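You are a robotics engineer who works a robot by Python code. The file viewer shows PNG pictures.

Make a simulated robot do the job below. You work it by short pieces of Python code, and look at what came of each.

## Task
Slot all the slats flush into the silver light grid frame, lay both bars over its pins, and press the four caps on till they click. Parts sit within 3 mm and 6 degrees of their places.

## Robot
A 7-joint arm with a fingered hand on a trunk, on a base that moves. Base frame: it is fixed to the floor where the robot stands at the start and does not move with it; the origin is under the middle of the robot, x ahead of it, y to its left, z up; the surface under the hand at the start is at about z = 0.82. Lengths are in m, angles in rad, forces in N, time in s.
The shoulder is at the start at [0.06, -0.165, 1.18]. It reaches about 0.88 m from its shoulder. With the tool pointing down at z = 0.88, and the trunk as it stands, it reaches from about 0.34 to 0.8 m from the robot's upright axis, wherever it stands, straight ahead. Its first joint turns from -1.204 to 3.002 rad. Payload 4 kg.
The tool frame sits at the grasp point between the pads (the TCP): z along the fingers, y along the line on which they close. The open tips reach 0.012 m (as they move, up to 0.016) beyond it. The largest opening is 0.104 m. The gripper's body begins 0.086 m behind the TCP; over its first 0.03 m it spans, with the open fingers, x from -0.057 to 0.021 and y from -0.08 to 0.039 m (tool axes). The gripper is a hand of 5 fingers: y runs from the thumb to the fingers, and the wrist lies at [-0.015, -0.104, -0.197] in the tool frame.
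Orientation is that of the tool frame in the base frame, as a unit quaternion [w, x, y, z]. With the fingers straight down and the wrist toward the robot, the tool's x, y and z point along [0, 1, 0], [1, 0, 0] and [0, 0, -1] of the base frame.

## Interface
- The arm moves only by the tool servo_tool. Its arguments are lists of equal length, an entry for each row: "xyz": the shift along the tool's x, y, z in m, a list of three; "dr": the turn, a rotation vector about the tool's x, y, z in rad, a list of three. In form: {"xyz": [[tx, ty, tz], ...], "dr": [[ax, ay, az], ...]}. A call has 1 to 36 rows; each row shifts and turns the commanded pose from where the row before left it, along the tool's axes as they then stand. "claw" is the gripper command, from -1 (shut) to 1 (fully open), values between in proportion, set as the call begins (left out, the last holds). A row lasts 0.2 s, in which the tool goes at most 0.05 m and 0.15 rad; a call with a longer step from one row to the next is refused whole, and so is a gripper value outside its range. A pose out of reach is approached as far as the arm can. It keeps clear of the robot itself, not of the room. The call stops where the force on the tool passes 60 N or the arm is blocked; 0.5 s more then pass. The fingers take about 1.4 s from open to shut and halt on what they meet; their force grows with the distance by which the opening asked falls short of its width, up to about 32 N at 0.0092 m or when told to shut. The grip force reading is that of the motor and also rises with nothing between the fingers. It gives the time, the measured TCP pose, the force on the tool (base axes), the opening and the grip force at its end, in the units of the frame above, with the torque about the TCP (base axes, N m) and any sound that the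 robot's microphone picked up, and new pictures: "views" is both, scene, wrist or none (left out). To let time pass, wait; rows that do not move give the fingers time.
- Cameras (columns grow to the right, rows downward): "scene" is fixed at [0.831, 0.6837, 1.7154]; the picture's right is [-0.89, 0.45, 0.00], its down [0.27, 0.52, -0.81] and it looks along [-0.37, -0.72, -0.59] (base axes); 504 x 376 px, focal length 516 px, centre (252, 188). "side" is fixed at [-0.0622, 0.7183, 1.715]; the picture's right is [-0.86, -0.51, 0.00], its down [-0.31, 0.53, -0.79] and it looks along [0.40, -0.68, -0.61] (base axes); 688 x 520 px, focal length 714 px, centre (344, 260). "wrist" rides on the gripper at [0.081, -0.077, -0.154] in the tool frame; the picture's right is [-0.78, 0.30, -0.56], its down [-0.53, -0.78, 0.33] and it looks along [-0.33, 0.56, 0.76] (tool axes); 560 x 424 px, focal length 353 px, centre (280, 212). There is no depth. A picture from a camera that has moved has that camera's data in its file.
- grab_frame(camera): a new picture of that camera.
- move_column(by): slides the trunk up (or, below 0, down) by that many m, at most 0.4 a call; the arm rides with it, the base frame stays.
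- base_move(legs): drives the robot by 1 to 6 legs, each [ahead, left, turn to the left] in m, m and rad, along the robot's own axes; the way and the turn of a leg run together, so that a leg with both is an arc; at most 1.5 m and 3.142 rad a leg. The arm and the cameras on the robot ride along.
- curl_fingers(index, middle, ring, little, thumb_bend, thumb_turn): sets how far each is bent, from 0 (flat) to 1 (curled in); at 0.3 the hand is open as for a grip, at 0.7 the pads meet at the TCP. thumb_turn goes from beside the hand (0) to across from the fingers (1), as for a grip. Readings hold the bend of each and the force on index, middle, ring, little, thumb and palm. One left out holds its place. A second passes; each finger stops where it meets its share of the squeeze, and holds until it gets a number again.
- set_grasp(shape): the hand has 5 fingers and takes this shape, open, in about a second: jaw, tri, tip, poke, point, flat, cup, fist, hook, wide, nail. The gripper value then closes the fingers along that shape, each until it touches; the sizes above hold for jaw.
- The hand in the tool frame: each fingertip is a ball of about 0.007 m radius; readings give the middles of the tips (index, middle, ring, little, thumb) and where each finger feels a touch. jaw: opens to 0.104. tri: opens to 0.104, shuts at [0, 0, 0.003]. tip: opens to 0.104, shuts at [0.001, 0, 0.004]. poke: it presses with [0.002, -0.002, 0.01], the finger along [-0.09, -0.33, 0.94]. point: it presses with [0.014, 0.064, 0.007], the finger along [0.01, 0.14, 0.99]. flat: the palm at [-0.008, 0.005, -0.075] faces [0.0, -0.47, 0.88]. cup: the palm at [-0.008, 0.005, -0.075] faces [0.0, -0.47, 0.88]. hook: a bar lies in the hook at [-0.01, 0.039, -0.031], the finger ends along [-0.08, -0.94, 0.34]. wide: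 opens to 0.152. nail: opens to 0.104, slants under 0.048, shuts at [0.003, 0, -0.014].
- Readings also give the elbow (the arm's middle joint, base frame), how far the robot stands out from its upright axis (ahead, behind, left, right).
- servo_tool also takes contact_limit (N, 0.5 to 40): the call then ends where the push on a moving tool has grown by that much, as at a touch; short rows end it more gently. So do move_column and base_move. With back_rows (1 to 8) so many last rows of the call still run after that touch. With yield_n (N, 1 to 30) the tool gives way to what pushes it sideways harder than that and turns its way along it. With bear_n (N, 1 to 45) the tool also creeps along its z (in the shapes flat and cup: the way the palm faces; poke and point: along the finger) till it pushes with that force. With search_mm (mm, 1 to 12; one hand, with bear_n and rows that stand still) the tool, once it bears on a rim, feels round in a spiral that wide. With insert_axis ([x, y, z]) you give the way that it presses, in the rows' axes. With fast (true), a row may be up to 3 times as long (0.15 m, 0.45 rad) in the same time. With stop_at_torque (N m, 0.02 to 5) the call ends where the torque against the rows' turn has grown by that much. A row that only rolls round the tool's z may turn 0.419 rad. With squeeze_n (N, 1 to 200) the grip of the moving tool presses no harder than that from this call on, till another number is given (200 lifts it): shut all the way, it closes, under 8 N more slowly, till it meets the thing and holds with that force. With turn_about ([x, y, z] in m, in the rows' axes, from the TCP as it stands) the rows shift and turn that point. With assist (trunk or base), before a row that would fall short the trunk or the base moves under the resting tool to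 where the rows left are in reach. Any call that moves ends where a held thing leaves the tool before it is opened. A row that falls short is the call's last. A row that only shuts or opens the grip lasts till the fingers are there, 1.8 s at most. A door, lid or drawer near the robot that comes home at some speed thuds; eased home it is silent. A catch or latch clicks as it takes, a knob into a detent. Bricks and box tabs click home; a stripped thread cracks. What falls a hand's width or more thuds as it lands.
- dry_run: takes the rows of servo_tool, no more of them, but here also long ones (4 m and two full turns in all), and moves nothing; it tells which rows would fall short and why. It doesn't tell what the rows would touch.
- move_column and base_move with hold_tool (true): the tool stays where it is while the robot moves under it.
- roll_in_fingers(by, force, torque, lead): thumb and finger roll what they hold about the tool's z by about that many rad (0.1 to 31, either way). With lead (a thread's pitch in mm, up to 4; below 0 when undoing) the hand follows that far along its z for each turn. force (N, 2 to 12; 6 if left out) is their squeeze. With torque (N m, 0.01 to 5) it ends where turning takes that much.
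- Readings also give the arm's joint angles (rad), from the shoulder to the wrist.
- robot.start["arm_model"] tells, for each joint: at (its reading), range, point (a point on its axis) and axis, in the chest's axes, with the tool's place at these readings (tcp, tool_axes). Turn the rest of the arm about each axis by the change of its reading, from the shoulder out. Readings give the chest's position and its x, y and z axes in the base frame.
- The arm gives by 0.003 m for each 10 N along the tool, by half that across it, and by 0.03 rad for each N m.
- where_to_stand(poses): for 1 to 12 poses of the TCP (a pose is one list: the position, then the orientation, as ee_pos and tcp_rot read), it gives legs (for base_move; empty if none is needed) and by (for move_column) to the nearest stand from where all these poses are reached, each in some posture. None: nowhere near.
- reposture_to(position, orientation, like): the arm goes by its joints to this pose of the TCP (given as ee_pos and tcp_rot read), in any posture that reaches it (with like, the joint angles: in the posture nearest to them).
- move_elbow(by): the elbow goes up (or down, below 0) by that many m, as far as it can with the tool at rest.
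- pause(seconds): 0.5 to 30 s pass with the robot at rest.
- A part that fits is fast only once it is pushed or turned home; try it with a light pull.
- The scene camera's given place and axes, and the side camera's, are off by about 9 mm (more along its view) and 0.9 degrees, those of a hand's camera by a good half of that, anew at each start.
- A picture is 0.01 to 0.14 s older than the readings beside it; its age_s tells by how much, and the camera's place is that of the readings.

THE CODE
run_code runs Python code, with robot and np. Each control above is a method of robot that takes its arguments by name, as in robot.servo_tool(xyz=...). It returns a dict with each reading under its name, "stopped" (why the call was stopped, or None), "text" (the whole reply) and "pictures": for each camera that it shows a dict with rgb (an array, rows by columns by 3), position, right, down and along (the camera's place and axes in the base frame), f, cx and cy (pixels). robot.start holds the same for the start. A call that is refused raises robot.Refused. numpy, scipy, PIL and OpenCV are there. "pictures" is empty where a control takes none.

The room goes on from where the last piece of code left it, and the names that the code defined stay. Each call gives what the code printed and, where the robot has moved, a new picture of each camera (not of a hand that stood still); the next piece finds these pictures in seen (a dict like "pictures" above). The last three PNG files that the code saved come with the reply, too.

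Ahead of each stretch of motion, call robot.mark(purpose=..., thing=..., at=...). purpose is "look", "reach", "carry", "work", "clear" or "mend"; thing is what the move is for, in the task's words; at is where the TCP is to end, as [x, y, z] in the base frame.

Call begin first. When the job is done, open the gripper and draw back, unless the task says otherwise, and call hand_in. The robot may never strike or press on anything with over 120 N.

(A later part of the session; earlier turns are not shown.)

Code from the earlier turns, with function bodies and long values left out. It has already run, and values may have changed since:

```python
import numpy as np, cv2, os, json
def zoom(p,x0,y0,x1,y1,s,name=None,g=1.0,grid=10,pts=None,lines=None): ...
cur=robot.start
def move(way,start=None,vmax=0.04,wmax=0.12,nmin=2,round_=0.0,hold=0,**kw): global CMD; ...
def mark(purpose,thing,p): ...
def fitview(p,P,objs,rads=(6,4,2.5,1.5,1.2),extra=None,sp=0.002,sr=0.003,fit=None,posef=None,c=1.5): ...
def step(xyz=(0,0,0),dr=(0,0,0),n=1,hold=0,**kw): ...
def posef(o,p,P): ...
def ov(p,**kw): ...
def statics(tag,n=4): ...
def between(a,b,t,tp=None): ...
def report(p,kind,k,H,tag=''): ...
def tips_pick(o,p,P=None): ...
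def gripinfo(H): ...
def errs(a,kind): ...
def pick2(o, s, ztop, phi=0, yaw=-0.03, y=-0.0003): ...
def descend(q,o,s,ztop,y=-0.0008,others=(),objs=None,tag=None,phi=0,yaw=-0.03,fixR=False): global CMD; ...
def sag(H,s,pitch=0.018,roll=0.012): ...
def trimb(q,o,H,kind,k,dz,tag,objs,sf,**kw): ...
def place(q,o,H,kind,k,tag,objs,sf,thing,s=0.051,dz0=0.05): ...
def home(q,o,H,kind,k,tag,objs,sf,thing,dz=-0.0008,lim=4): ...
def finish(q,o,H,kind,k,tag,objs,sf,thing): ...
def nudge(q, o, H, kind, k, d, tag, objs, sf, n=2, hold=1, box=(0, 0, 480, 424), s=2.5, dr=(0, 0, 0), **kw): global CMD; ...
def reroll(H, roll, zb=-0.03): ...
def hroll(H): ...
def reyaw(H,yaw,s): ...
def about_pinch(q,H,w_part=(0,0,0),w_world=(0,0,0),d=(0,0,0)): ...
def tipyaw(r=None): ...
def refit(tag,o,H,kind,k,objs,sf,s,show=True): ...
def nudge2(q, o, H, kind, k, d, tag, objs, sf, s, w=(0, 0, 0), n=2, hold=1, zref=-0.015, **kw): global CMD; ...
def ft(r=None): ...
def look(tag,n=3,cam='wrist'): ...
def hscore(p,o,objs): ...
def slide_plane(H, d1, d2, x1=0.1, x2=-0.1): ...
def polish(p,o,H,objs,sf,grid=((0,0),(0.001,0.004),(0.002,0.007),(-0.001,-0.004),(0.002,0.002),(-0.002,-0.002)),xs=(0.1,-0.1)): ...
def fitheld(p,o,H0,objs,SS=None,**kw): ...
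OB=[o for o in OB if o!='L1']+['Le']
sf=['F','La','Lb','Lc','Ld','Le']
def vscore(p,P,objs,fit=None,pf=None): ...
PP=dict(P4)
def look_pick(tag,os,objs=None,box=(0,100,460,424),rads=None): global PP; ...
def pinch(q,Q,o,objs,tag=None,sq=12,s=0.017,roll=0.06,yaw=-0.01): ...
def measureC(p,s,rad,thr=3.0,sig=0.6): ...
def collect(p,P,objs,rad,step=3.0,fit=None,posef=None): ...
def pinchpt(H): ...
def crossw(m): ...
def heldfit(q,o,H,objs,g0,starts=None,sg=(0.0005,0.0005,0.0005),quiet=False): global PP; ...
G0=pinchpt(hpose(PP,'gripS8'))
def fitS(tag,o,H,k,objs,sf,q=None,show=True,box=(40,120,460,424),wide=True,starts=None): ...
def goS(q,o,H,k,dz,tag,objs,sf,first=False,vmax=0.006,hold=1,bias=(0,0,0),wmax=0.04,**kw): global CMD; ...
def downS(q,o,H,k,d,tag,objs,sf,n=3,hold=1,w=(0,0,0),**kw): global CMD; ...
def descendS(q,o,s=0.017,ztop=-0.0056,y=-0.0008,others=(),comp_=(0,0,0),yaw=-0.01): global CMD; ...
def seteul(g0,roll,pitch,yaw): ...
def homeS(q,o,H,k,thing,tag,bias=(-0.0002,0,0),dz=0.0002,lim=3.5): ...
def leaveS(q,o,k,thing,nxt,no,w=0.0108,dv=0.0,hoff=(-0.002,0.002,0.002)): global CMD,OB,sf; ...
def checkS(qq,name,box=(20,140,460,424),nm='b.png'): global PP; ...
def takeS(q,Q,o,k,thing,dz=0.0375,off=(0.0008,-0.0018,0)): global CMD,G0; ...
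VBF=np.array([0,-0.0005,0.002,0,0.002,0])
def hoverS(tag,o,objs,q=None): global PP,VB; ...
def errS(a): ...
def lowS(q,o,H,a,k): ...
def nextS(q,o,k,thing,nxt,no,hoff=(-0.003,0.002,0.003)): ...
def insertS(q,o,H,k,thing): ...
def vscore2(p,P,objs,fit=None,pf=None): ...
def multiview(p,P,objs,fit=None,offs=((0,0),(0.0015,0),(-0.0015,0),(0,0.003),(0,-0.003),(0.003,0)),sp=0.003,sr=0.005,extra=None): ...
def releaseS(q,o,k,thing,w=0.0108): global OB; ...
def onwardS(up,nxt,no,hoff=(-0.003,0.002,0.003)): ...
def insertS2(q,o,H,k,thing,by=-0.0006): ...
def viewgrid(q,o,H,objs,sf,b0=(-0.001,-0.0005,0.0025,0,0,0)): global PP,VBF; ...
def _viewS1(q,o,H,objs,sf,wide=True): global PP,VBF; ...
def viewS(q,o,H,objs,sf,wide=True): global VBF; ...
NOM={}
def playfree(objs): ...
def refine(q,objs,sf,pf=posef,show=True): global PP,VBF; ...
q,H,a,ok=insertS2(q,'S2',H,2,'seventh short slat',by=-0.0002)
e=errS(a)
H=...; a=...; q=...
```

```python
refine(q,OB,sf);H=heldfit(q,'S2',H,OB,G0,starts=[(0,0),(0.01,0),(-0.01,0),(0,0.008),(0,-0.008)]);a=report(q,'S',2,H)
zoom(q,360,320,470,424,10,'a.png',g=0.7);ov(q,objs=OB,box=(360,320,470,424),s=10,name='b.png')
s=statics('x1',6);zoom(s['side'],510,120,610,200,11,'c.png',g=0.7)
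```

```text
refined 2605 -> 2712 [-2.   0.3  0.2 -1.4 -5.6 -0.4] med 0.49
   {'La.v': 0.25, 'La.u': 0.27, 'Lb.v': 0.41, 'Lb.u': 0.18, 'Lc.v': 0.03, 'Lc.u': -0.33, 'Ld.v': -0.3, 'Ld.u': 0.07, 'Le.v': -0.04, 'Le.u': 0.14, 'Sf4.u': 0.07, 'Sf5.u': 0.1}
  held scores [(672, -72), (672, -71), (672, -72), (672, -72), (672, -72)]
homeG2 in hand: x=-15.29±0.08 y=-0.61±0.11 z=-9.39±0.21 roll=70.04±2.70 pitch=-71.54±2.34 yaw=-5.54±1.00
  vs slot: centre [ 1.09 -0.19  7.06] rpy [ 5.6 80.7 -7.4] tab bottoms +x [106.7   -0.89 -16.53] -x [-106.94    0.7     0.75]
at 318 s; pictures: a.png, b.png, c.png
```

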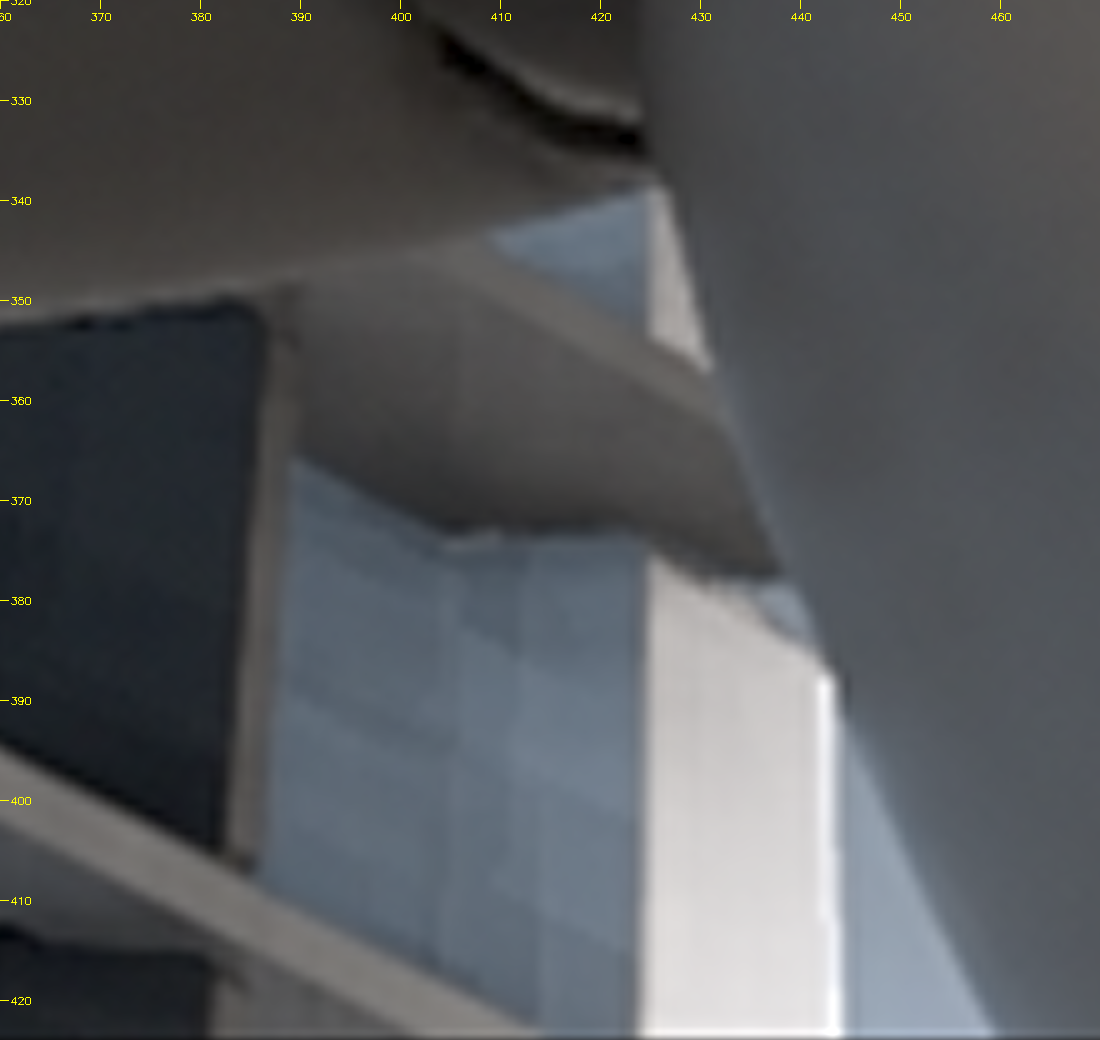

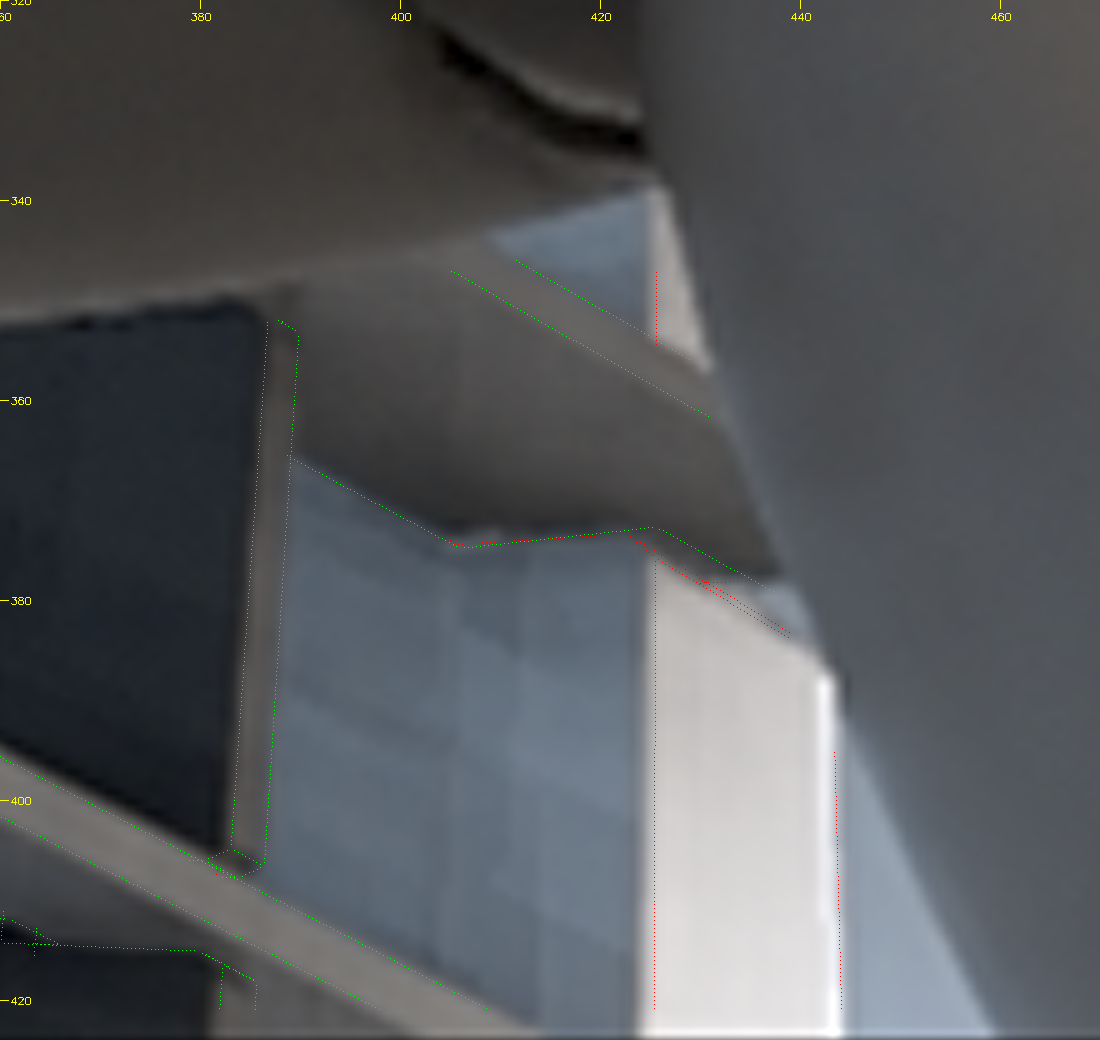

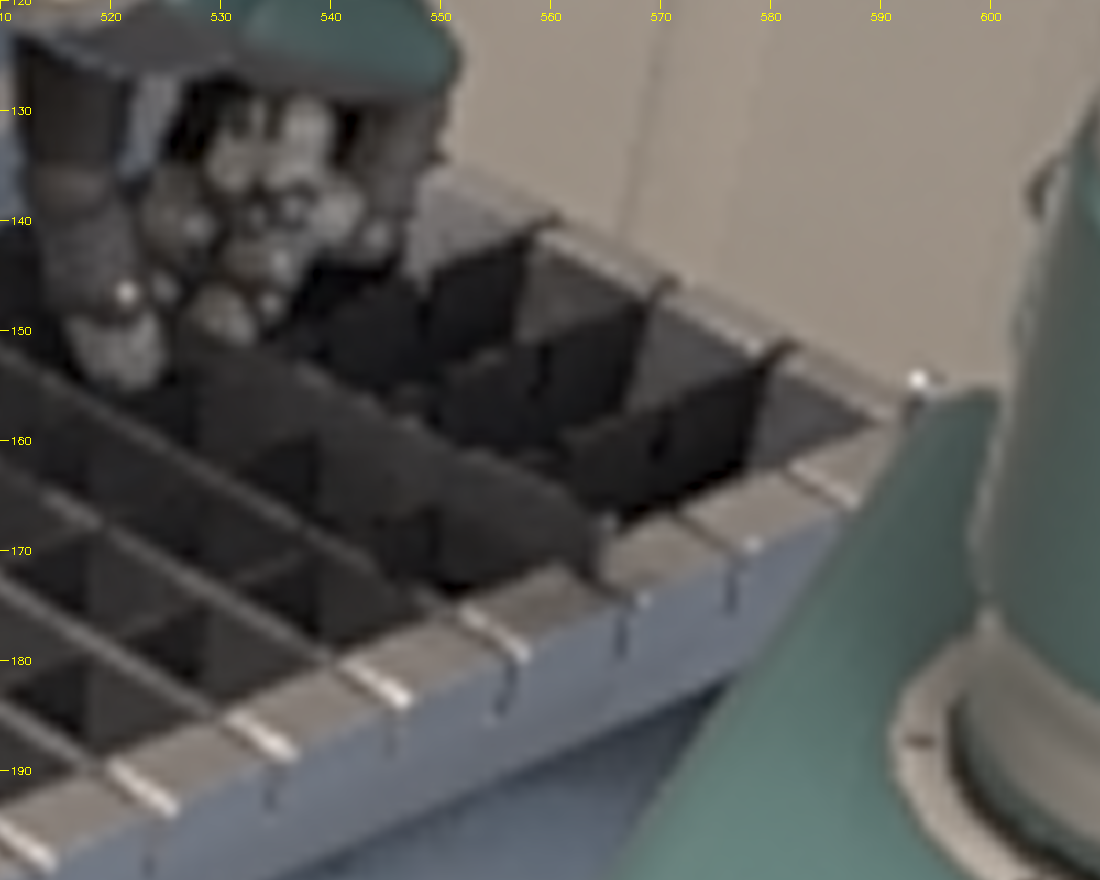

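```python
q,H,a=downS(q,'S2',H,2,(0.0005,-0.0004,0.0),'homeG2b',OB,sf,n=2,w=(0,-0.012,0.016));print(errS(a))
```

```text
t 318.9 uvz [0.5772 0.6454 0.8529] yaw -89.83 F [0.0, -3.7, 0.8] Tq [0.0, -0.01, 0.01] w 0.0005 gf 12.5 stop None {}
318.9 12.5 [6.0, 6.4] 9.4 [[9.9, 4.8, 4.3], [-7.6, 4.9, 3.4], [1.1, -7.6, 1.0]] [[10.0, 1.3, 4.1], [-8.1, 0.2, 2.6], [0.7, -2.1, 2.4]]
  F uvz [3.4 1.5 0.8]
  view scores [2648, 2648, 2054, 910, 2648, 2648, 2648] [-1.9 -0.   0.7  0.5 -6.   0.8] sd u 0.08 med 0.48 vis-cmd (array([-1.05, -0.72, -0.16]), array([-2.4, -2.2,  3.9]))
  view scores [2648, 2648, 2054, 910, 2648, 2648, 2648, 2648, 2648, 2648, 2651, 1624, 847, 2479, 2369] [-1.9 -0.   0.7  0.5 -6.   0.8] sd u 0.08 med 0.48 vis-cmd (array([-1.05, -0.72, -0.16]), array([-2.4, -2.2,  3.9]))
  held scores [(203, -105), (672, -80), (178, -136), (722, -75), (647, -34), (723, -75), (647, -35), (723, -74), (655, -34), (726, -74)]
homeG2b in hand: x=-14.99±0.11 y=-0.67±0.14 z=-9.68±0.28 roll=64.28±2.80 pitch=-74.06±2.97 yaw=7.73±1.36
  vs slot: centre [1.   0.52 7.24] rpy [-2.4 72.7 -1.1] tab bottoms +x [106.79   0.37 -15.5 ] -x [-1.0698e+02  6.1000e-01  7.0000e-02]
  asked (array([0.14, 0.45, 0.2 ]), array([12. , -0.1, 16. ])) got (array([-0.91, -0.27,  0.04]), array([ 9.5, -2.2, 19.9]))
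(np.float64(0.6064175391443282), np.float64(-1.1821092774818591), np.float64(-15.550580477367017))
at 319 s; pictures: scene, wrist, side, a.png
```

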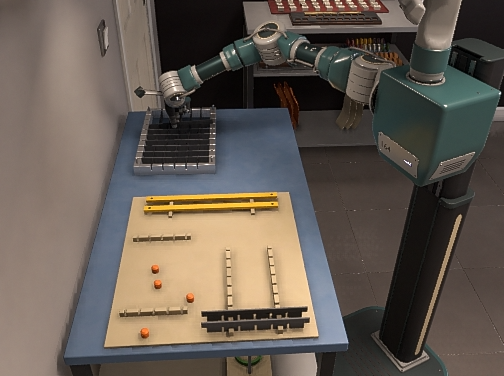

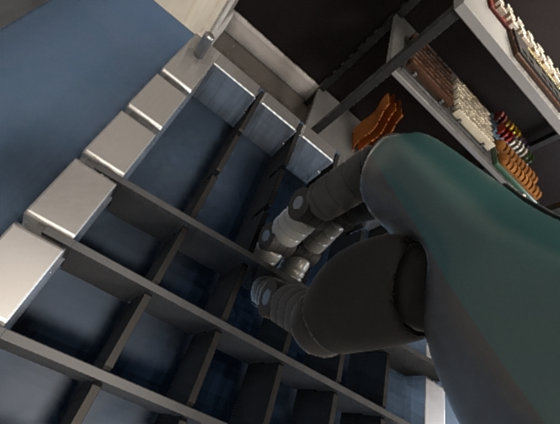

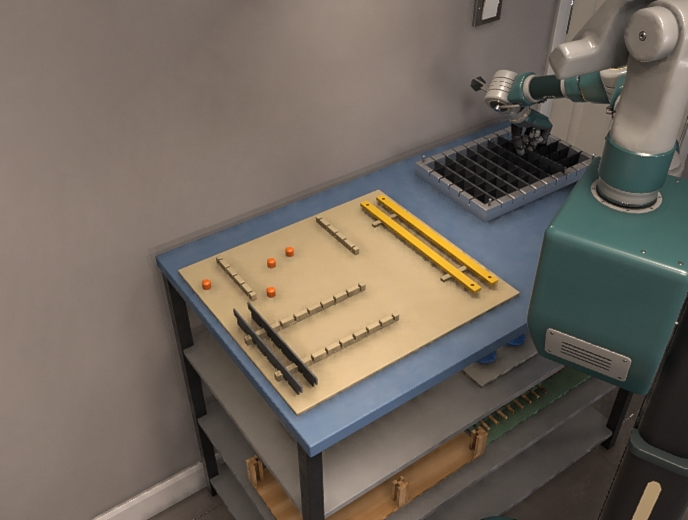

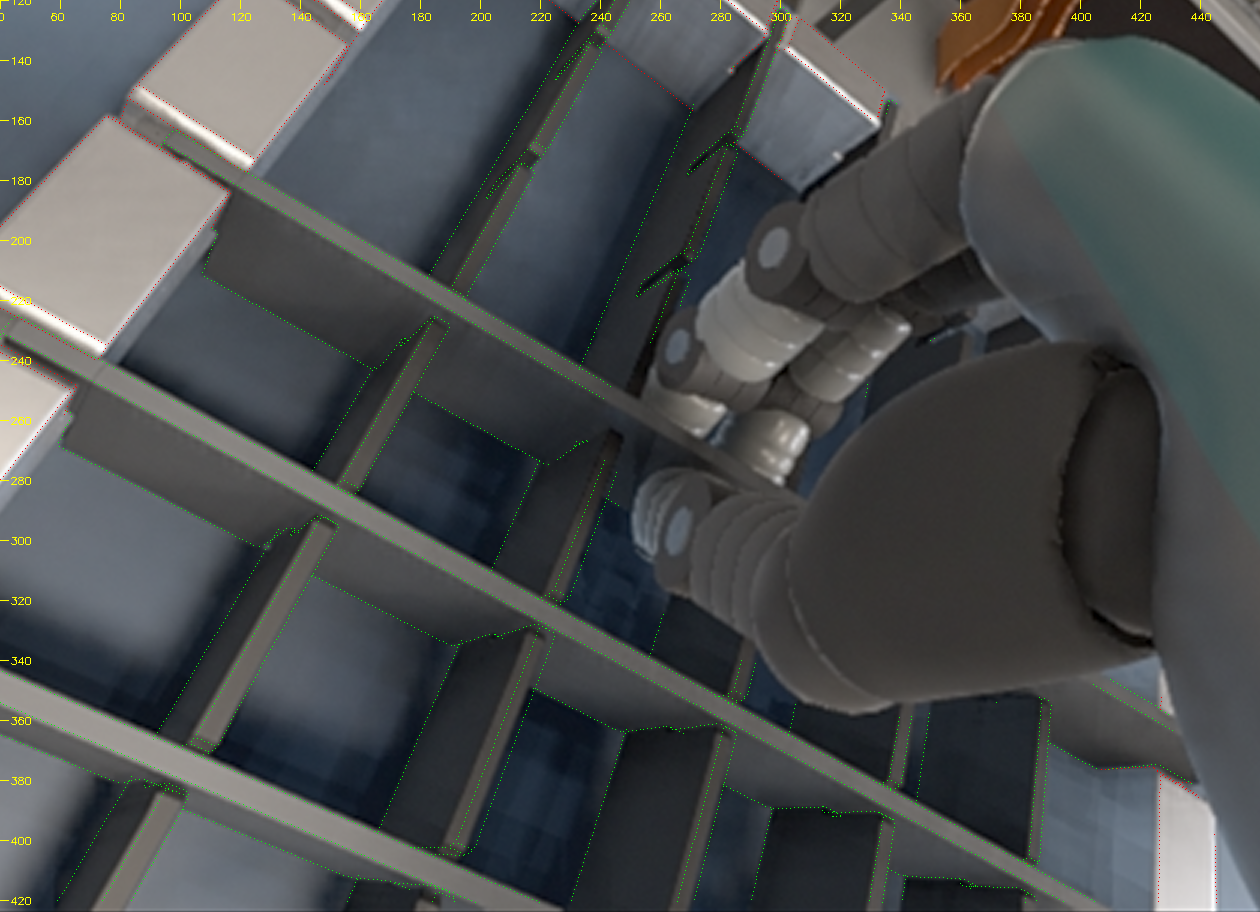

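```python
q,H,a=downS(q,'S2',H,2,(0.0007,-0.0010,0.0),'homeG2c',OB,sf,n=1,w=(0,0,0));print(errS(a))
```

```text
t 319.8 uvz [0.5773 0.6456 0.8529] yaw -89.72 F [-0.9, 1.1, 0.9] Tq [0.0, 0.05, -0.04] w 0.0005 gf 12.0 stop None {}
319.8 12.0 [6.1, 5.7] 10.3 [[9.9, 4.8, 4.3], [-7.6, 4.9, 3.4], [1.1, -7.6, 1.0]] [[10.9, 0.9, 2.6], [-8.0, 0.2, 2.6], [1.1, -3.1, 2.4]]
  F uvz [-0.6 -1.3  0.9]
  view scores [2726, 2726, 2272, 954, 2726, 2726, 2726] [-2.   0.2  0.6 -0.8 -6.1  0.5] sd u 0.08 med 0.50 vis-cmd (array([-0.8 , -0.41,  0.04]), array([-1.3,  0.9,  0.7]))
  held scores [(501, -107), (762, -75), (756, -76), (762, -75), (762, -75), (762, -75), (701, -33), (762, -75), (701, -33), (407, -41)]
homeG2c in hand: x=-15.31±0.09 y=-0.71±0.12 z=-9.36±0.23 roll=66.90±2.74 pitch=-74.93±2.46 yaw=9.36±1.10
  vs slot: centre [0.98 0.32 6.99] rpy [ 1.1 74.8 -2. ] tab bottoms +x [106.73   0.12 -15.97] -x [-1.0701e+02  5.5000e-01  4.0000e-02]
  asked (array([1.01, 0.69, 0.  ]), array([0., 0., 0.])) got (array([0.2 , 0.29, 0.05]), array([-1.3,  0.9,  0.7]))
(np.float64(0.5528280748086534), np.float64(-1.2615697331087745), np.float64(-15.984879832624914))
at 320 s; pictures: scene, wrist, side, a.png
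```

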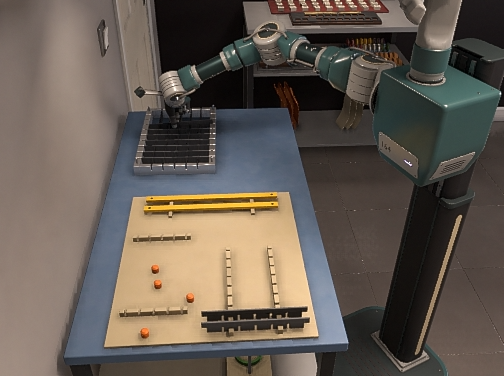

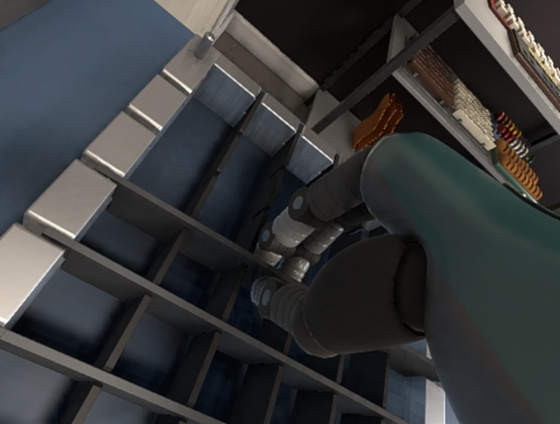

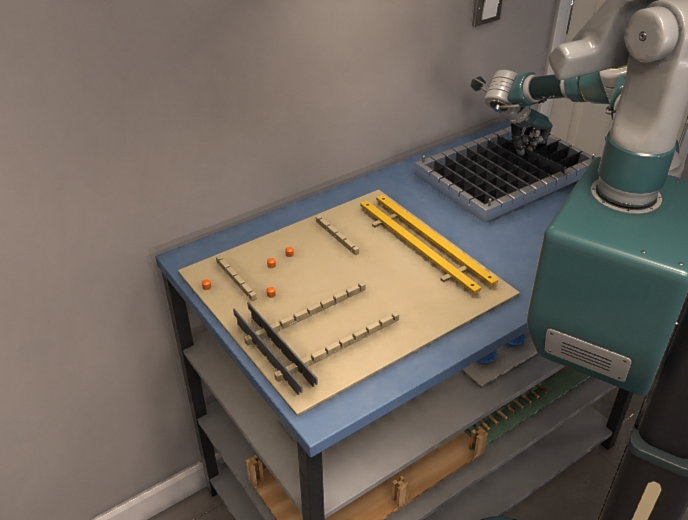

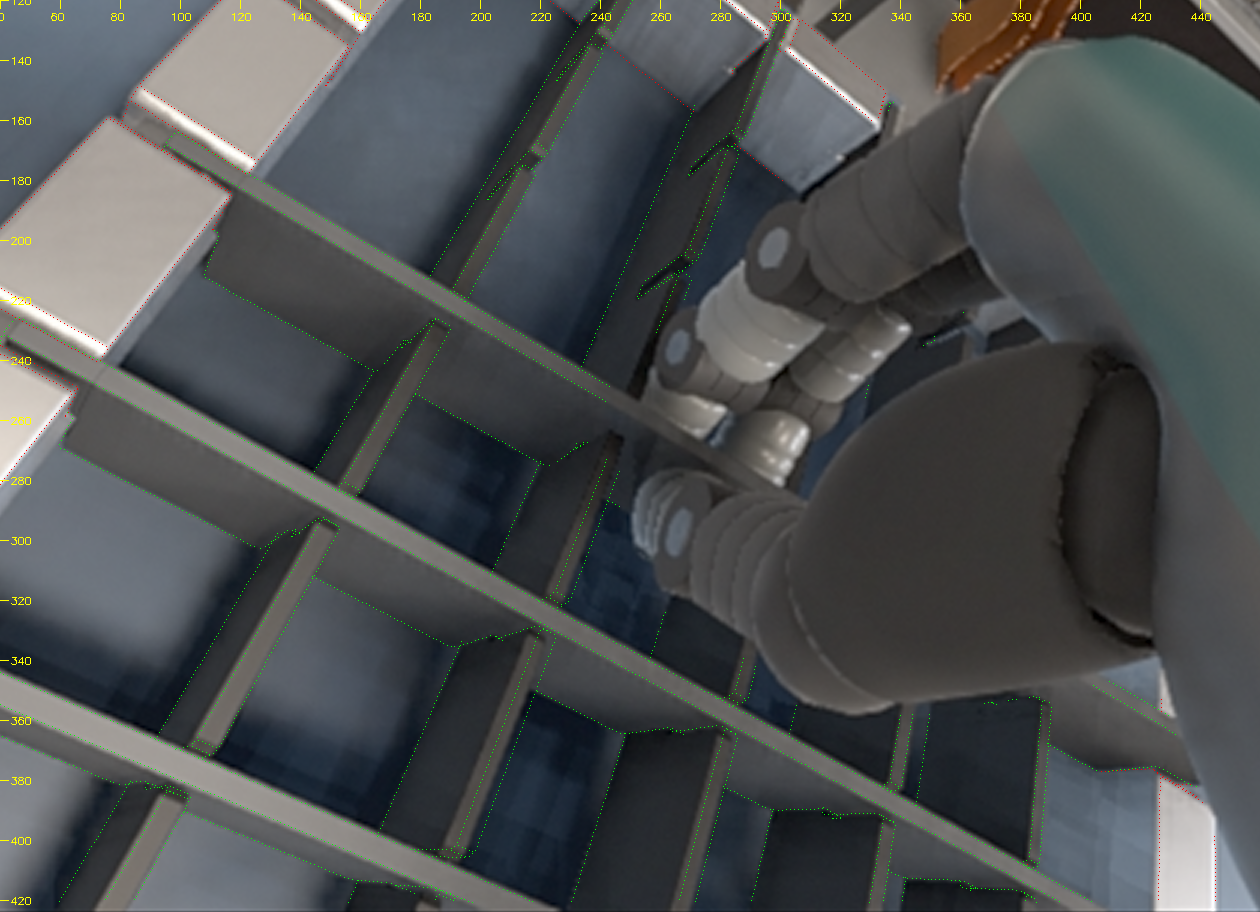

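```python
q,H,a=downS(q,'S2',H,2,(0.0,-0.0011,0.0),'homeG2d',OB,sf,n=1,hold=2,w=(0,0,0));print(errS(a))
```

```text
t 321.1 uvz [0.5782 0.6472 0.8524] yaw -89.72 F [0.2, 2.3, 0.6] Tq [0.01, -0.02, 0.0] w 0.0005 gf 11.9 stop None {}
321.1 11.9 [4.9, 3.4] 10.9 [[7.8, 4.3, 3.0], [-7.6, 4.9, 3.4], [1.1, -9.5, 2.7]] [[9.3, -0.4, 3.5], [-7.5, -0.8, 3.5], [0.9, -3.5, 2.6]]
  F uvz [-2.2 -0.7  0.6]
  view scores [2349, 2329, 1442, 1654, 2404, 1439, 2329] [-1.2  0.2  0.5 -0.4 -6.6  1.2] sd u 0.08 med 0.50 vis-cmd (array([0.01, 0.78, 0.13]), array([2.6, 0.2, 0.9]))
  view scores [2349, 2329, 1442, 1654, 2404, 1439, 2329, 827, 2389, 2331, 1434, 1454, 766, 2526, 1558] [-0.4  0.2  0.9  0.5 -2.4 -0.1] sd u 0.08 med 0.38 vis-cmd (array([0.09, 0.77, 0.12]), array([ 3.5,  4.4, -0.4]))
  held scores [(188, -136), (434, -90), (199, -117), (721, -51), (768, -15), (963, -23), (766, -4), (964, -23), (831, 0), (964, -22)]
homeG2d in hand: x=-16.24±0.06 y=-1.41±0.10 z=-8.71±0.19 roll=65.50±2.63 pitch=-22.49±2.00 yaw=10.48±0.89
  vs slot: centre [ 0.78 -0.26  6.36] rpy [ 4.3 18.9 -0. ] tab bottoms +x [107.65  -0.19 -10.66] -x [-106.65   -0.19   -6.6 ]
  asked (array([ 1.1 , -0.01,  0.  ]), array([0., 0., 0.])) got (array([1.19, 0.76, 0.13]), array([ 3.5,  4.4, -0.4]))
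(np.float64(0.19083967103840568), np.float64(0.21483860912462777), np.float64(-4.053684916648635))
at 321 s; pictures: scene, wrist, side, a.png
```

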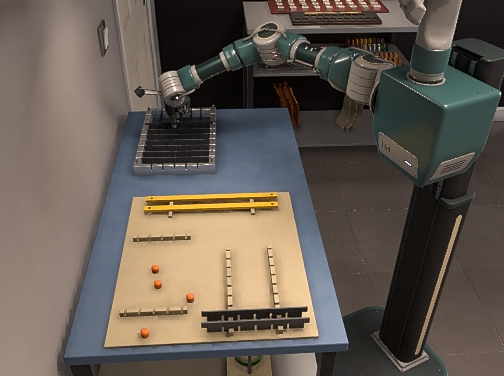

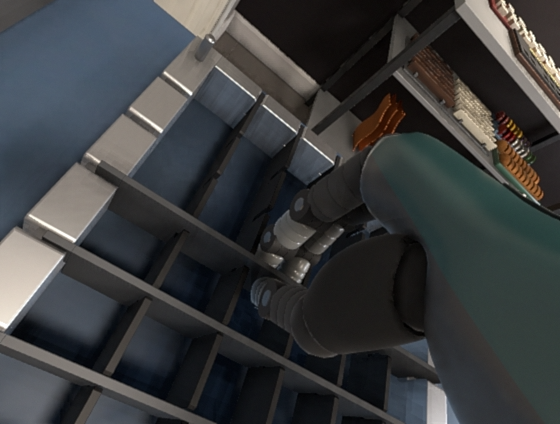

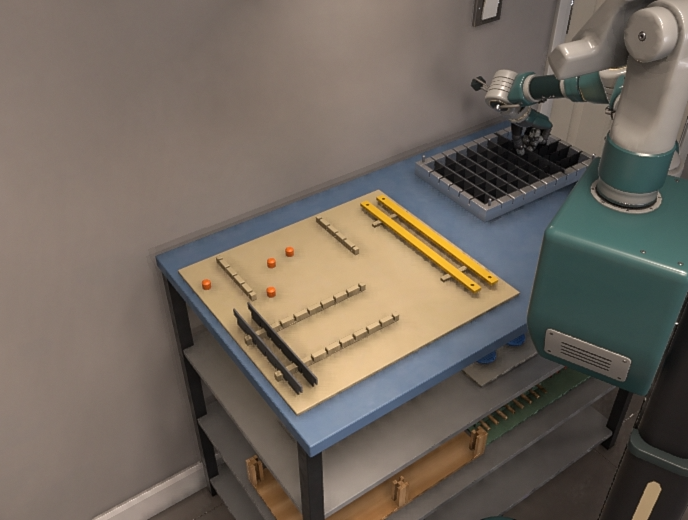

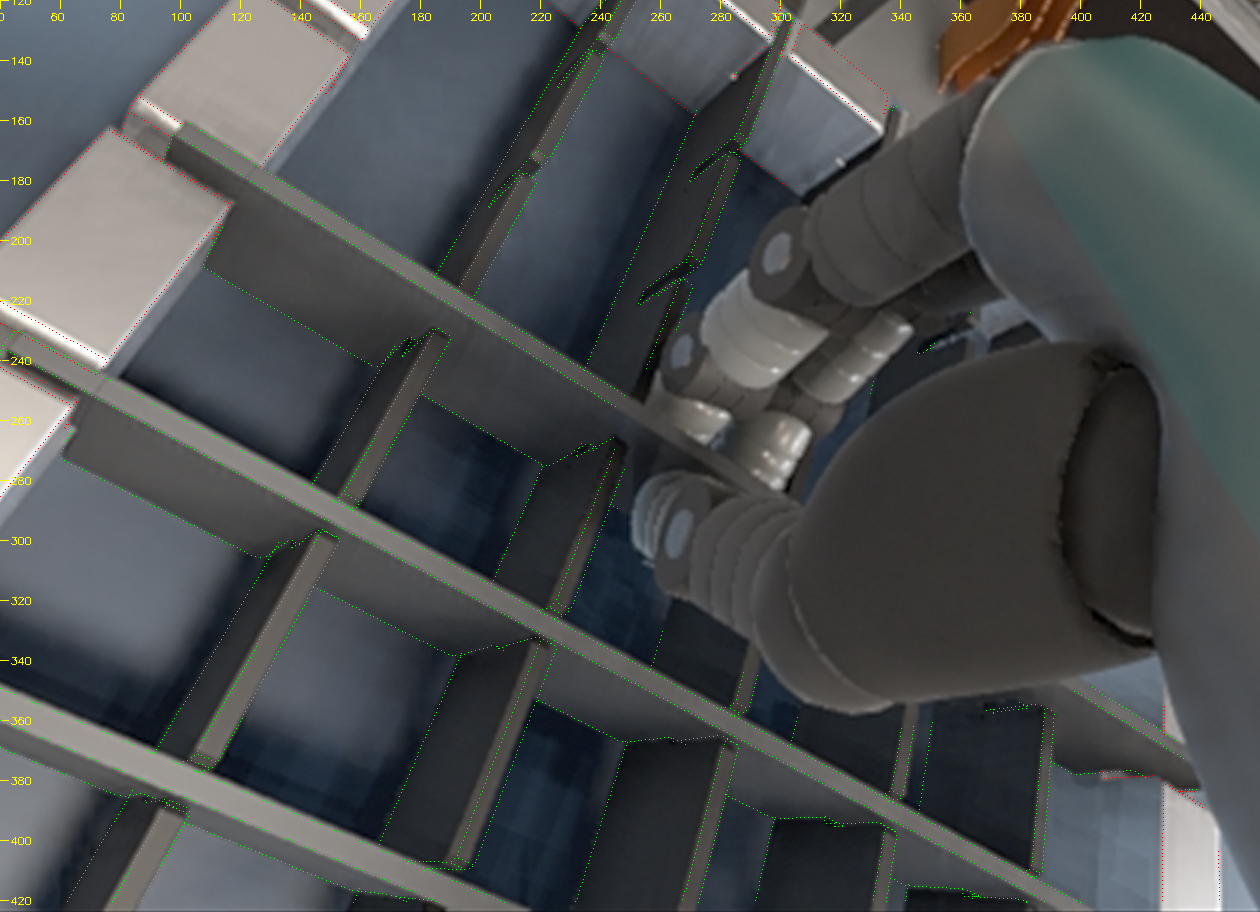

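```python
q,H,a=downS(q,'S2',H,2,(-0.0001,0.0004,-0.0052),'homeG2e',OB,sf,n=2,hold=1,contact_limit=5);print(errS(a))
if a[0][2]<0.0045: r,qq,up=releaseS(q,'S2',2,'seventh short slat')
```

```text
t 321.8 uvz [0.5798 0.6469 0.8467] yaw -89.72 F [1.8, 2.4, 1.3] Tq [0.01, 0.02, -0.03] w 0.0004 gf 11.8 stop None {}
321.8 11.8 [5.1, 3.7] 11.1 [[7.8, 4.3, 3.0], [-7.6, 3.7, 2.8], [1.1, -9.5, 2.7]] [[8.3, -0.7, 3.3], [-7.8, -0.9, 2.7], [0.9, -4.2, 3.2]]
  F uvz [-2.9  0.7  1.3]
  view scores [2342, 2332, 1461, 390, 1797, 664, 2335] [-1.4  0.3  3.1 -1.6 -5.6 -2.4] sd u 0.07 med 0.52 vis-cmd (array([ 0.83, -0.14,  1.18]), array([-0.6, -2.8,  0.2]))
  view scores [2342, 2332, 1461, 390, 1797, 664, 2335, 2286, 2342, 2332, 862, 897, 157, 2299, 1185] [-1.4  0.3  3.1 -1.6 -5.6 -2.4] sd u 0.07 med 0.52 vis-cmd (array([ 0.83, -0.14,  1.18]), array([-0.6, -2.8,  0.2]))
  held scores [(651, 5), (873, -25), (651, 5), (829, -27), (650, 5), (499, 1), (499, 1), (499, 1), (411, 45), (499, 1)]
homeG2e in hand: x=-16.18±0.08 y=-1.79±0.12 z=-8.65±0.23 roll=62.77±2.88 pitch=-25.19±2.23 yaw=10.37±1.03
  vs slot: centre [ 0.61 -0.29  2.26] rpy [-1.3 22.2  0.1] tab bottoms +x [107.42  -0.29 -15.12] -x [-106.87   -0.32  -10.36]
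  asked (array([-0.39, -0.09, -5.2 ]), array([0., 0., 0.])) got (array([ 0.43, -0.23, -4.02]), array([-0.6, -2.8,  0.2]))
(np.float64(0.3188936747881481), np.float64(-0.06094454144827939), np.float64(-4.757054737638748))
t 323.8 uvz [0.5799 0.646  0.8462] yaw -89.72 F [-0.3, 0.5, 1.0] Tq [-0.02, 0.0, 0.05] w 0.0088 gf 0.1 stop None {}
323.8 0.1 [0.5, 0.1] 0.0 [[7.8, 9.2, 3.3], [-8.3, 10.4, 2.8], [0.5, -11.6, 1.8]] [[17.2, 18.2, -6.9]]
t 325.3 uvz [0.5811 0.6472 0.8875] yaw -89.72 F [0.1, -0.8, -0.4] Tq [0.03, -0.03, -0.02] w 0.012 gf 0.0 stop None {}
   Sf6 top edge offset px (+ = higher) at 0.06 0.12 0.02 107
   Sf6 top edge offset px (+ = higher) at 0.02 0.06 0.27 70
   Sf6 top edge offset px (+ = higher) at -0.12 -0.02 -0.1 44
at 325 s; pictures: scene, wrist, side, a.png, c.png
```

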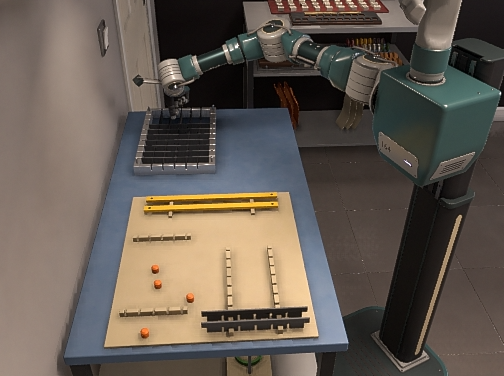

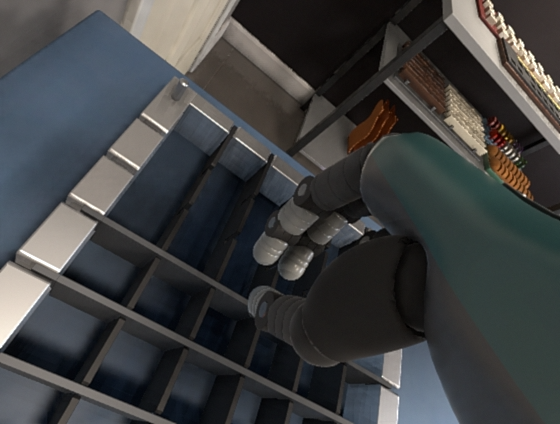

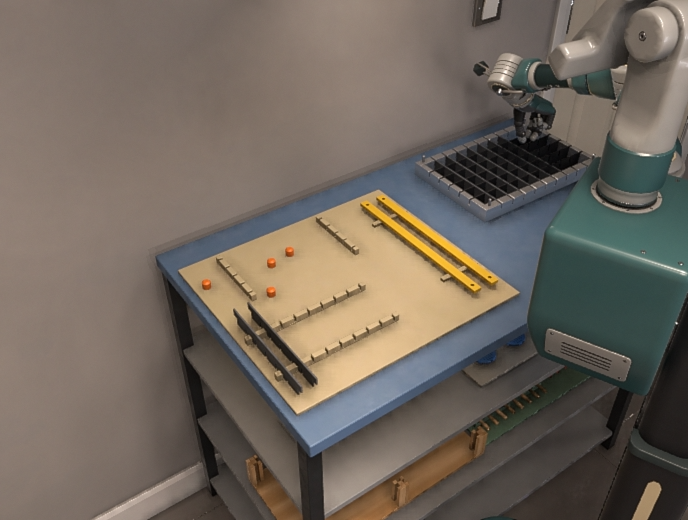

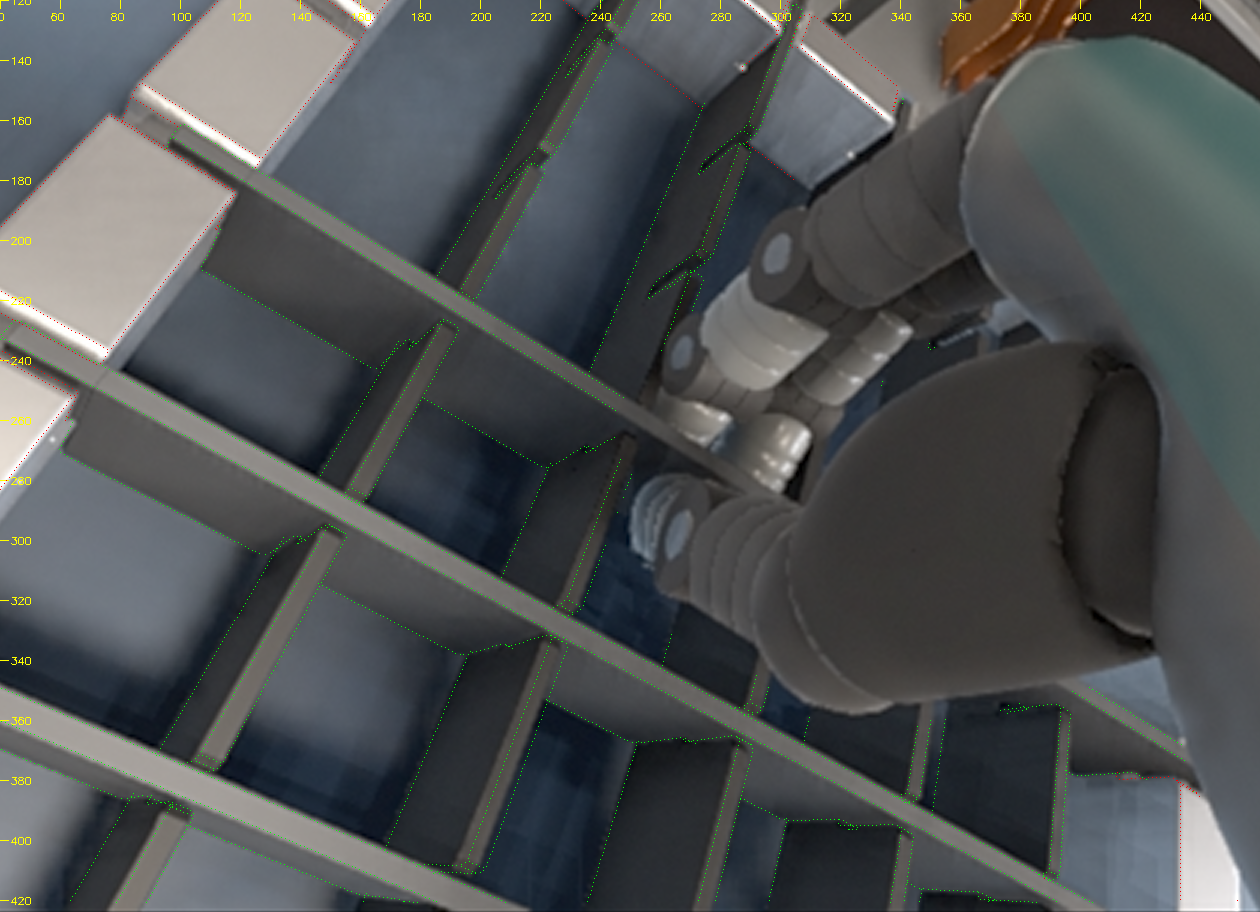

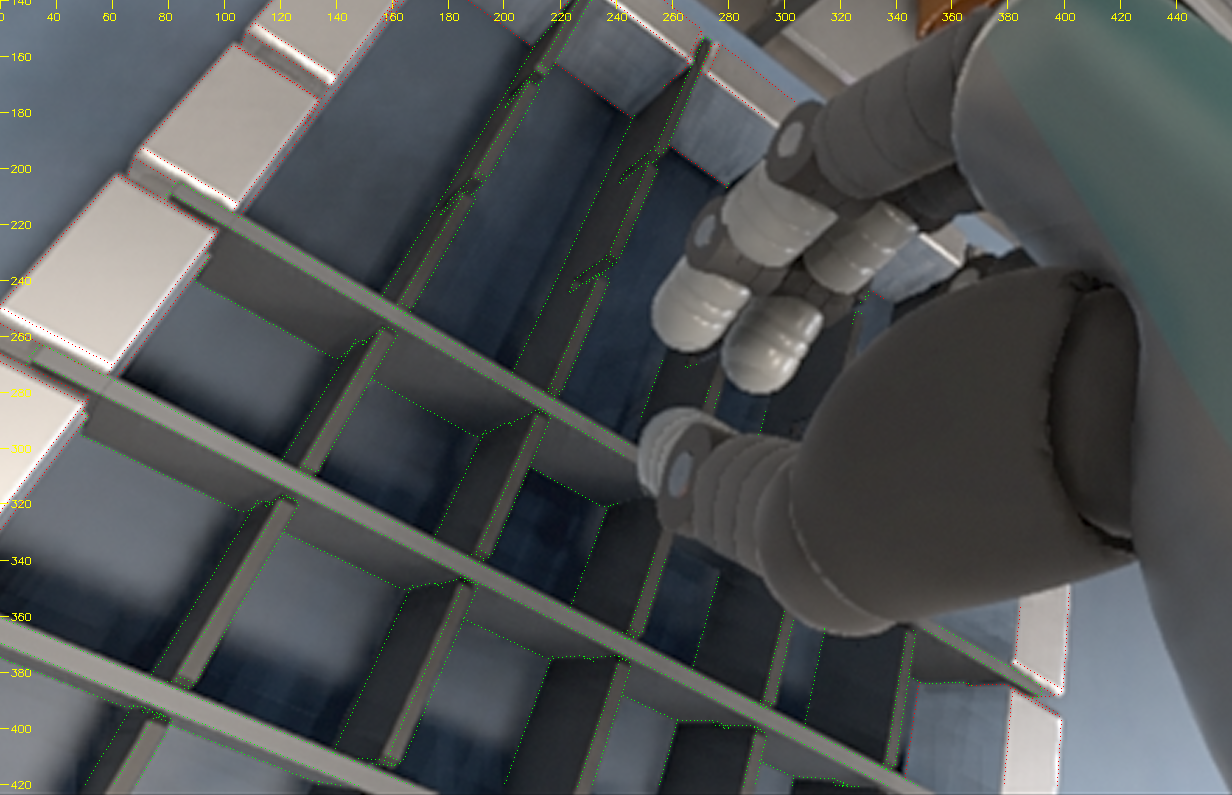

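```python
def onwardS(up,nxt,no,hoff=(-0.005,0.004,0.003)):
    hv=pick2(no,0.017,0.021,yaw=-0.015);hv=(hv[0]+hoff,hv[1]);mark('reach',nxt,pick2(no,0.017,-0.0058,yaw=-0.015)[0])
    m1=between(up,hv,0.12,0.12);m1=(np.r_[m1[0][:2],0.912],m1[1]);m2=between(up,hv,0.95,0.93);m2=(np.r_[m2[0][:2],0.900],m2[1])
    r=move([m1,m2,hv],round_=1.5,hold=1);print(r['joint angles'],r['grip_width'])
    if r['stopped']: return None,None
    q=hoverS('hov'+no,no,OB);t=tips_pick(no,q)
    if t[:,2].min()<9.5 or abs(t[2,0]-17)>8 or abs(t[:,1].mean()-4)>7 or abs(PP['hov'+no+'.0']-0.0015)>0.0022: return q,None
    ds=17.2-t[[0,1],0].mean();dy=(t[[0,1],1].mean()+t[2,1])/2
    return descendS(q,no,s=0.0172,ztop=-0.0044,others=['S%d'%(int(no[1])-1)] if no!='S0' else [],comp_=(0.0012 if dy>1.5 else 0.0,-0.0006 if ds>1.5 else -0.0002,0),yaw=-0.015)
q,Q=onwardS(up,'eighth short slat','S1');print(Q is not None)
```

```text
t 331.3 uvz [-0.2322  0.4434  0.8854] yaw -90.52 F [0.3, 0.4, -0.2] Tq [0.03, 0.0, 0.01] w 0.0121 gf 0.1 stop None {}
[1.513, -0.227, -1.834, 0.873, -1.499, 1.983, -0.061] 0.0121
  view scores [(3058, 1.4), (1327, 4.8), (3058, 1.4), (3058, 1.4), (3058, 1.4), (1322, 4.6)]
  S1 moved du 0.12 dv -0.03 dyaw -0.5 roll 4.1 n [136]
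view [ 1.4 -2.9 -3.5 -0.9 -3.   0.6] vis-cmd (array([ 4.3 , -6.91,  0.68]), array([10.2, -1.3, -0.8])) med 0.19
[[ 22.1  12.2  21.1]
 [  4.7  11.1  20.7]
 [ 14.  -13.2  21.7]]
t 333.2 uvz [-0.2309  0.449   0.8532] yaw -90.41 F [-0.3, 0.3, 0.0] Tq [0.0, -0.02, 0.01] w 0.0121 gf 0.0 stop None {}
  view scores [(2641, 2.0), (2641, 2.0), (1073, -1.2), (2641, 2.0), (2003, 2.6), (1226, 5.2)]
vis-cmd (array([ 0.08,  3.38, -1.98]), array([-3.5,  0.4,  4.4])) view [1.8, -3.6, -1.6, 3.3, -3.1, 2.5] med 0.16
  S1 moved du 0.27 dv -0.43 dyaw 4.7 roll 7.9
  S0 moved du 0.15 dv -0.59 dyaw 4.9 roll 5.1
[[ 28.3  13.4 -10.1]
 [ 10.9  12.4 -10.5]
 [ 20.3 -12.   -9.5]]
  asked (array([  1.33,   2.45, -29.08]), array([0., 0., 0.])) got (array([  1.4 ,   5.82, -31.06]), array([-3.5,  0.4,  4.4]))
True
at 333 s; pictures: scene, wrist, side, a.png
```

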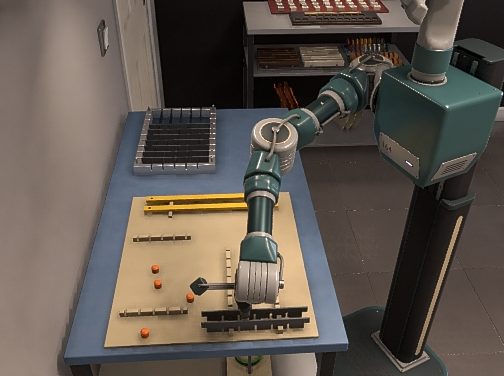

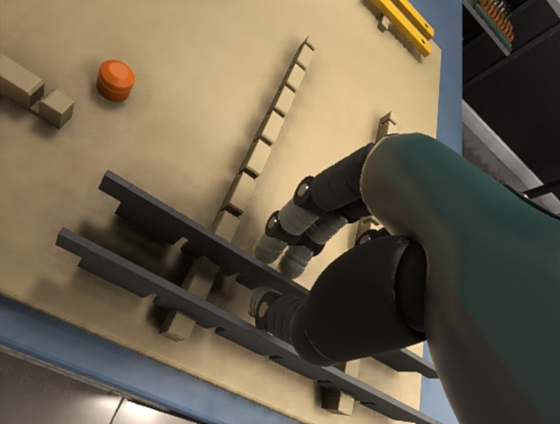

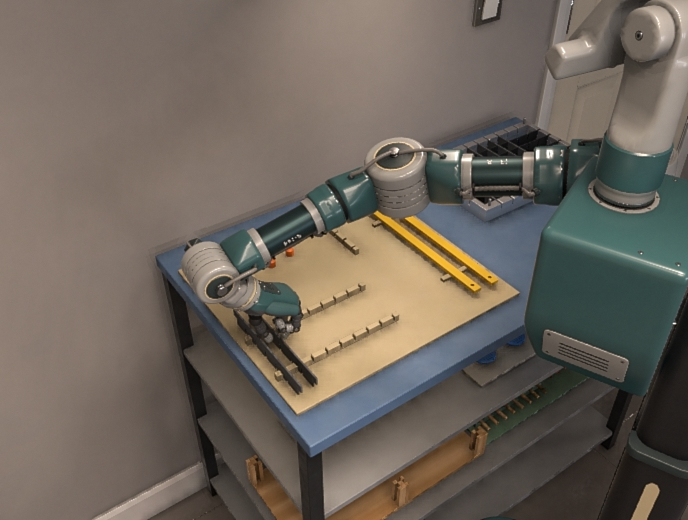

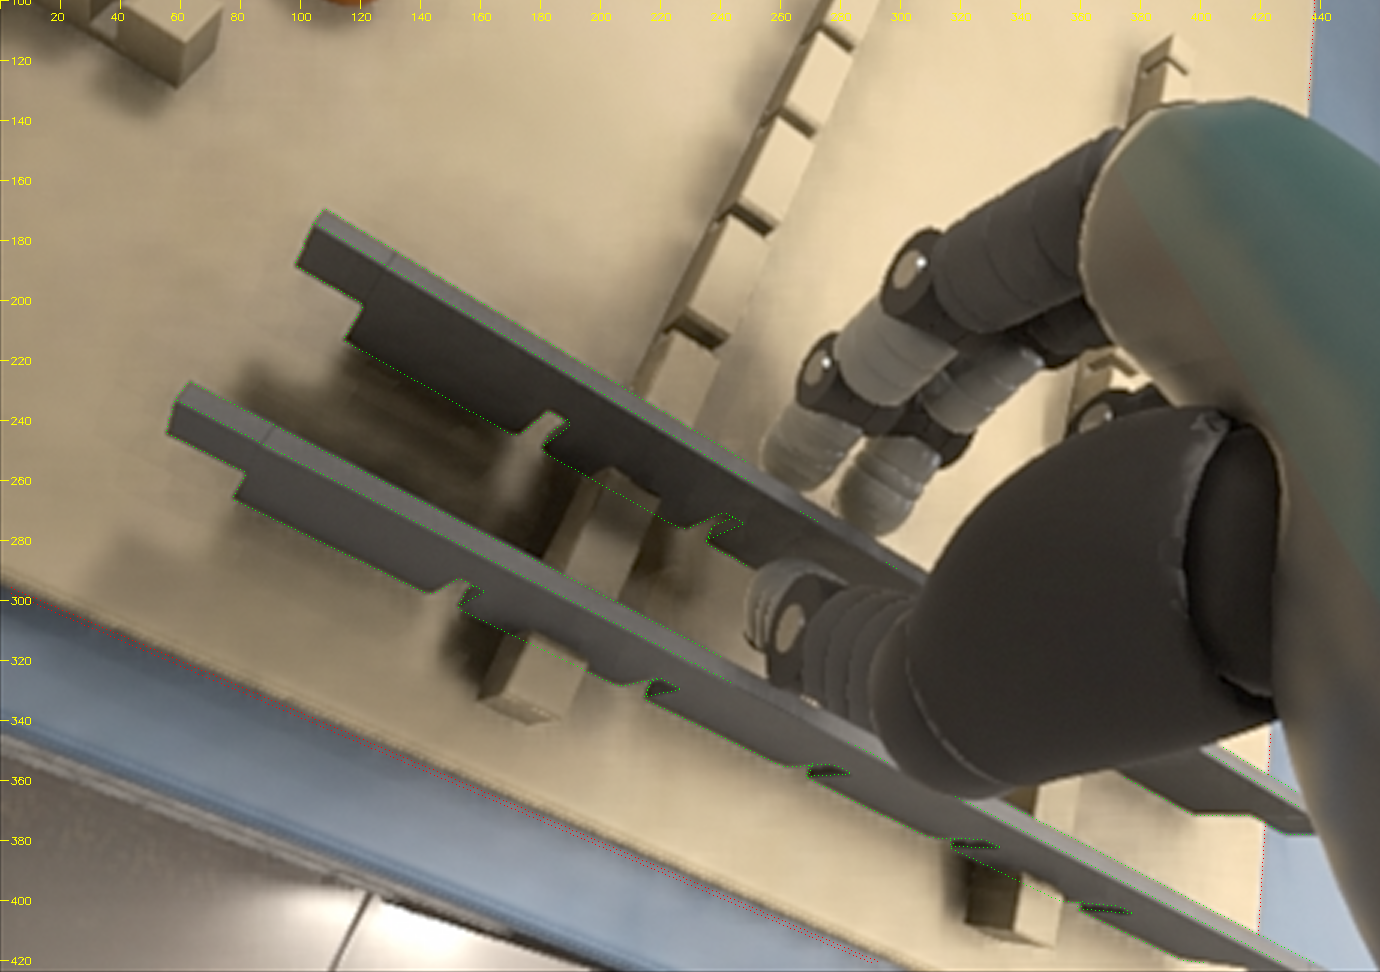

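```python
step((-0.0019,-0.0003,0));q,Q=look_pick('inS1b',['S1','S0'],objs=OB)
```

```text
t 333.7 uvz [-0.2311  0.4475  0.8535] yaw -90.53 F [0.5, -0.3, 0.5] Tq [-0.01, 0.0, 0.0] w 0.0121 gf 0.1 stop None {}
  view scores [(2636, 2.8), (2639, 2.8), (1068, -0.4), (2477, 2.8), (1045, -0.4), (1170, 5.7)]
vis-cmd (array([-0.18,  2.44, -2.2 ]), array([-1.8,  0.8,  3.9])) view [2.6, -1.7, -3.1, 2.9, -3.0, 4.4] med 0.16
  S1 moved du 0.24 dv -0.42 dyaw 4.3 roll 8.3
  S0 moved du 0.16 dv -0.58 dyaw 4.6 roll 6.2
[[ 27.4  13.2 -10.4]
 [ 10.   12.1 -10.8]
 [ 19.3 -12.2  -9.8]]
at 334 s; pictures: scene, wrist, side, a.png
```

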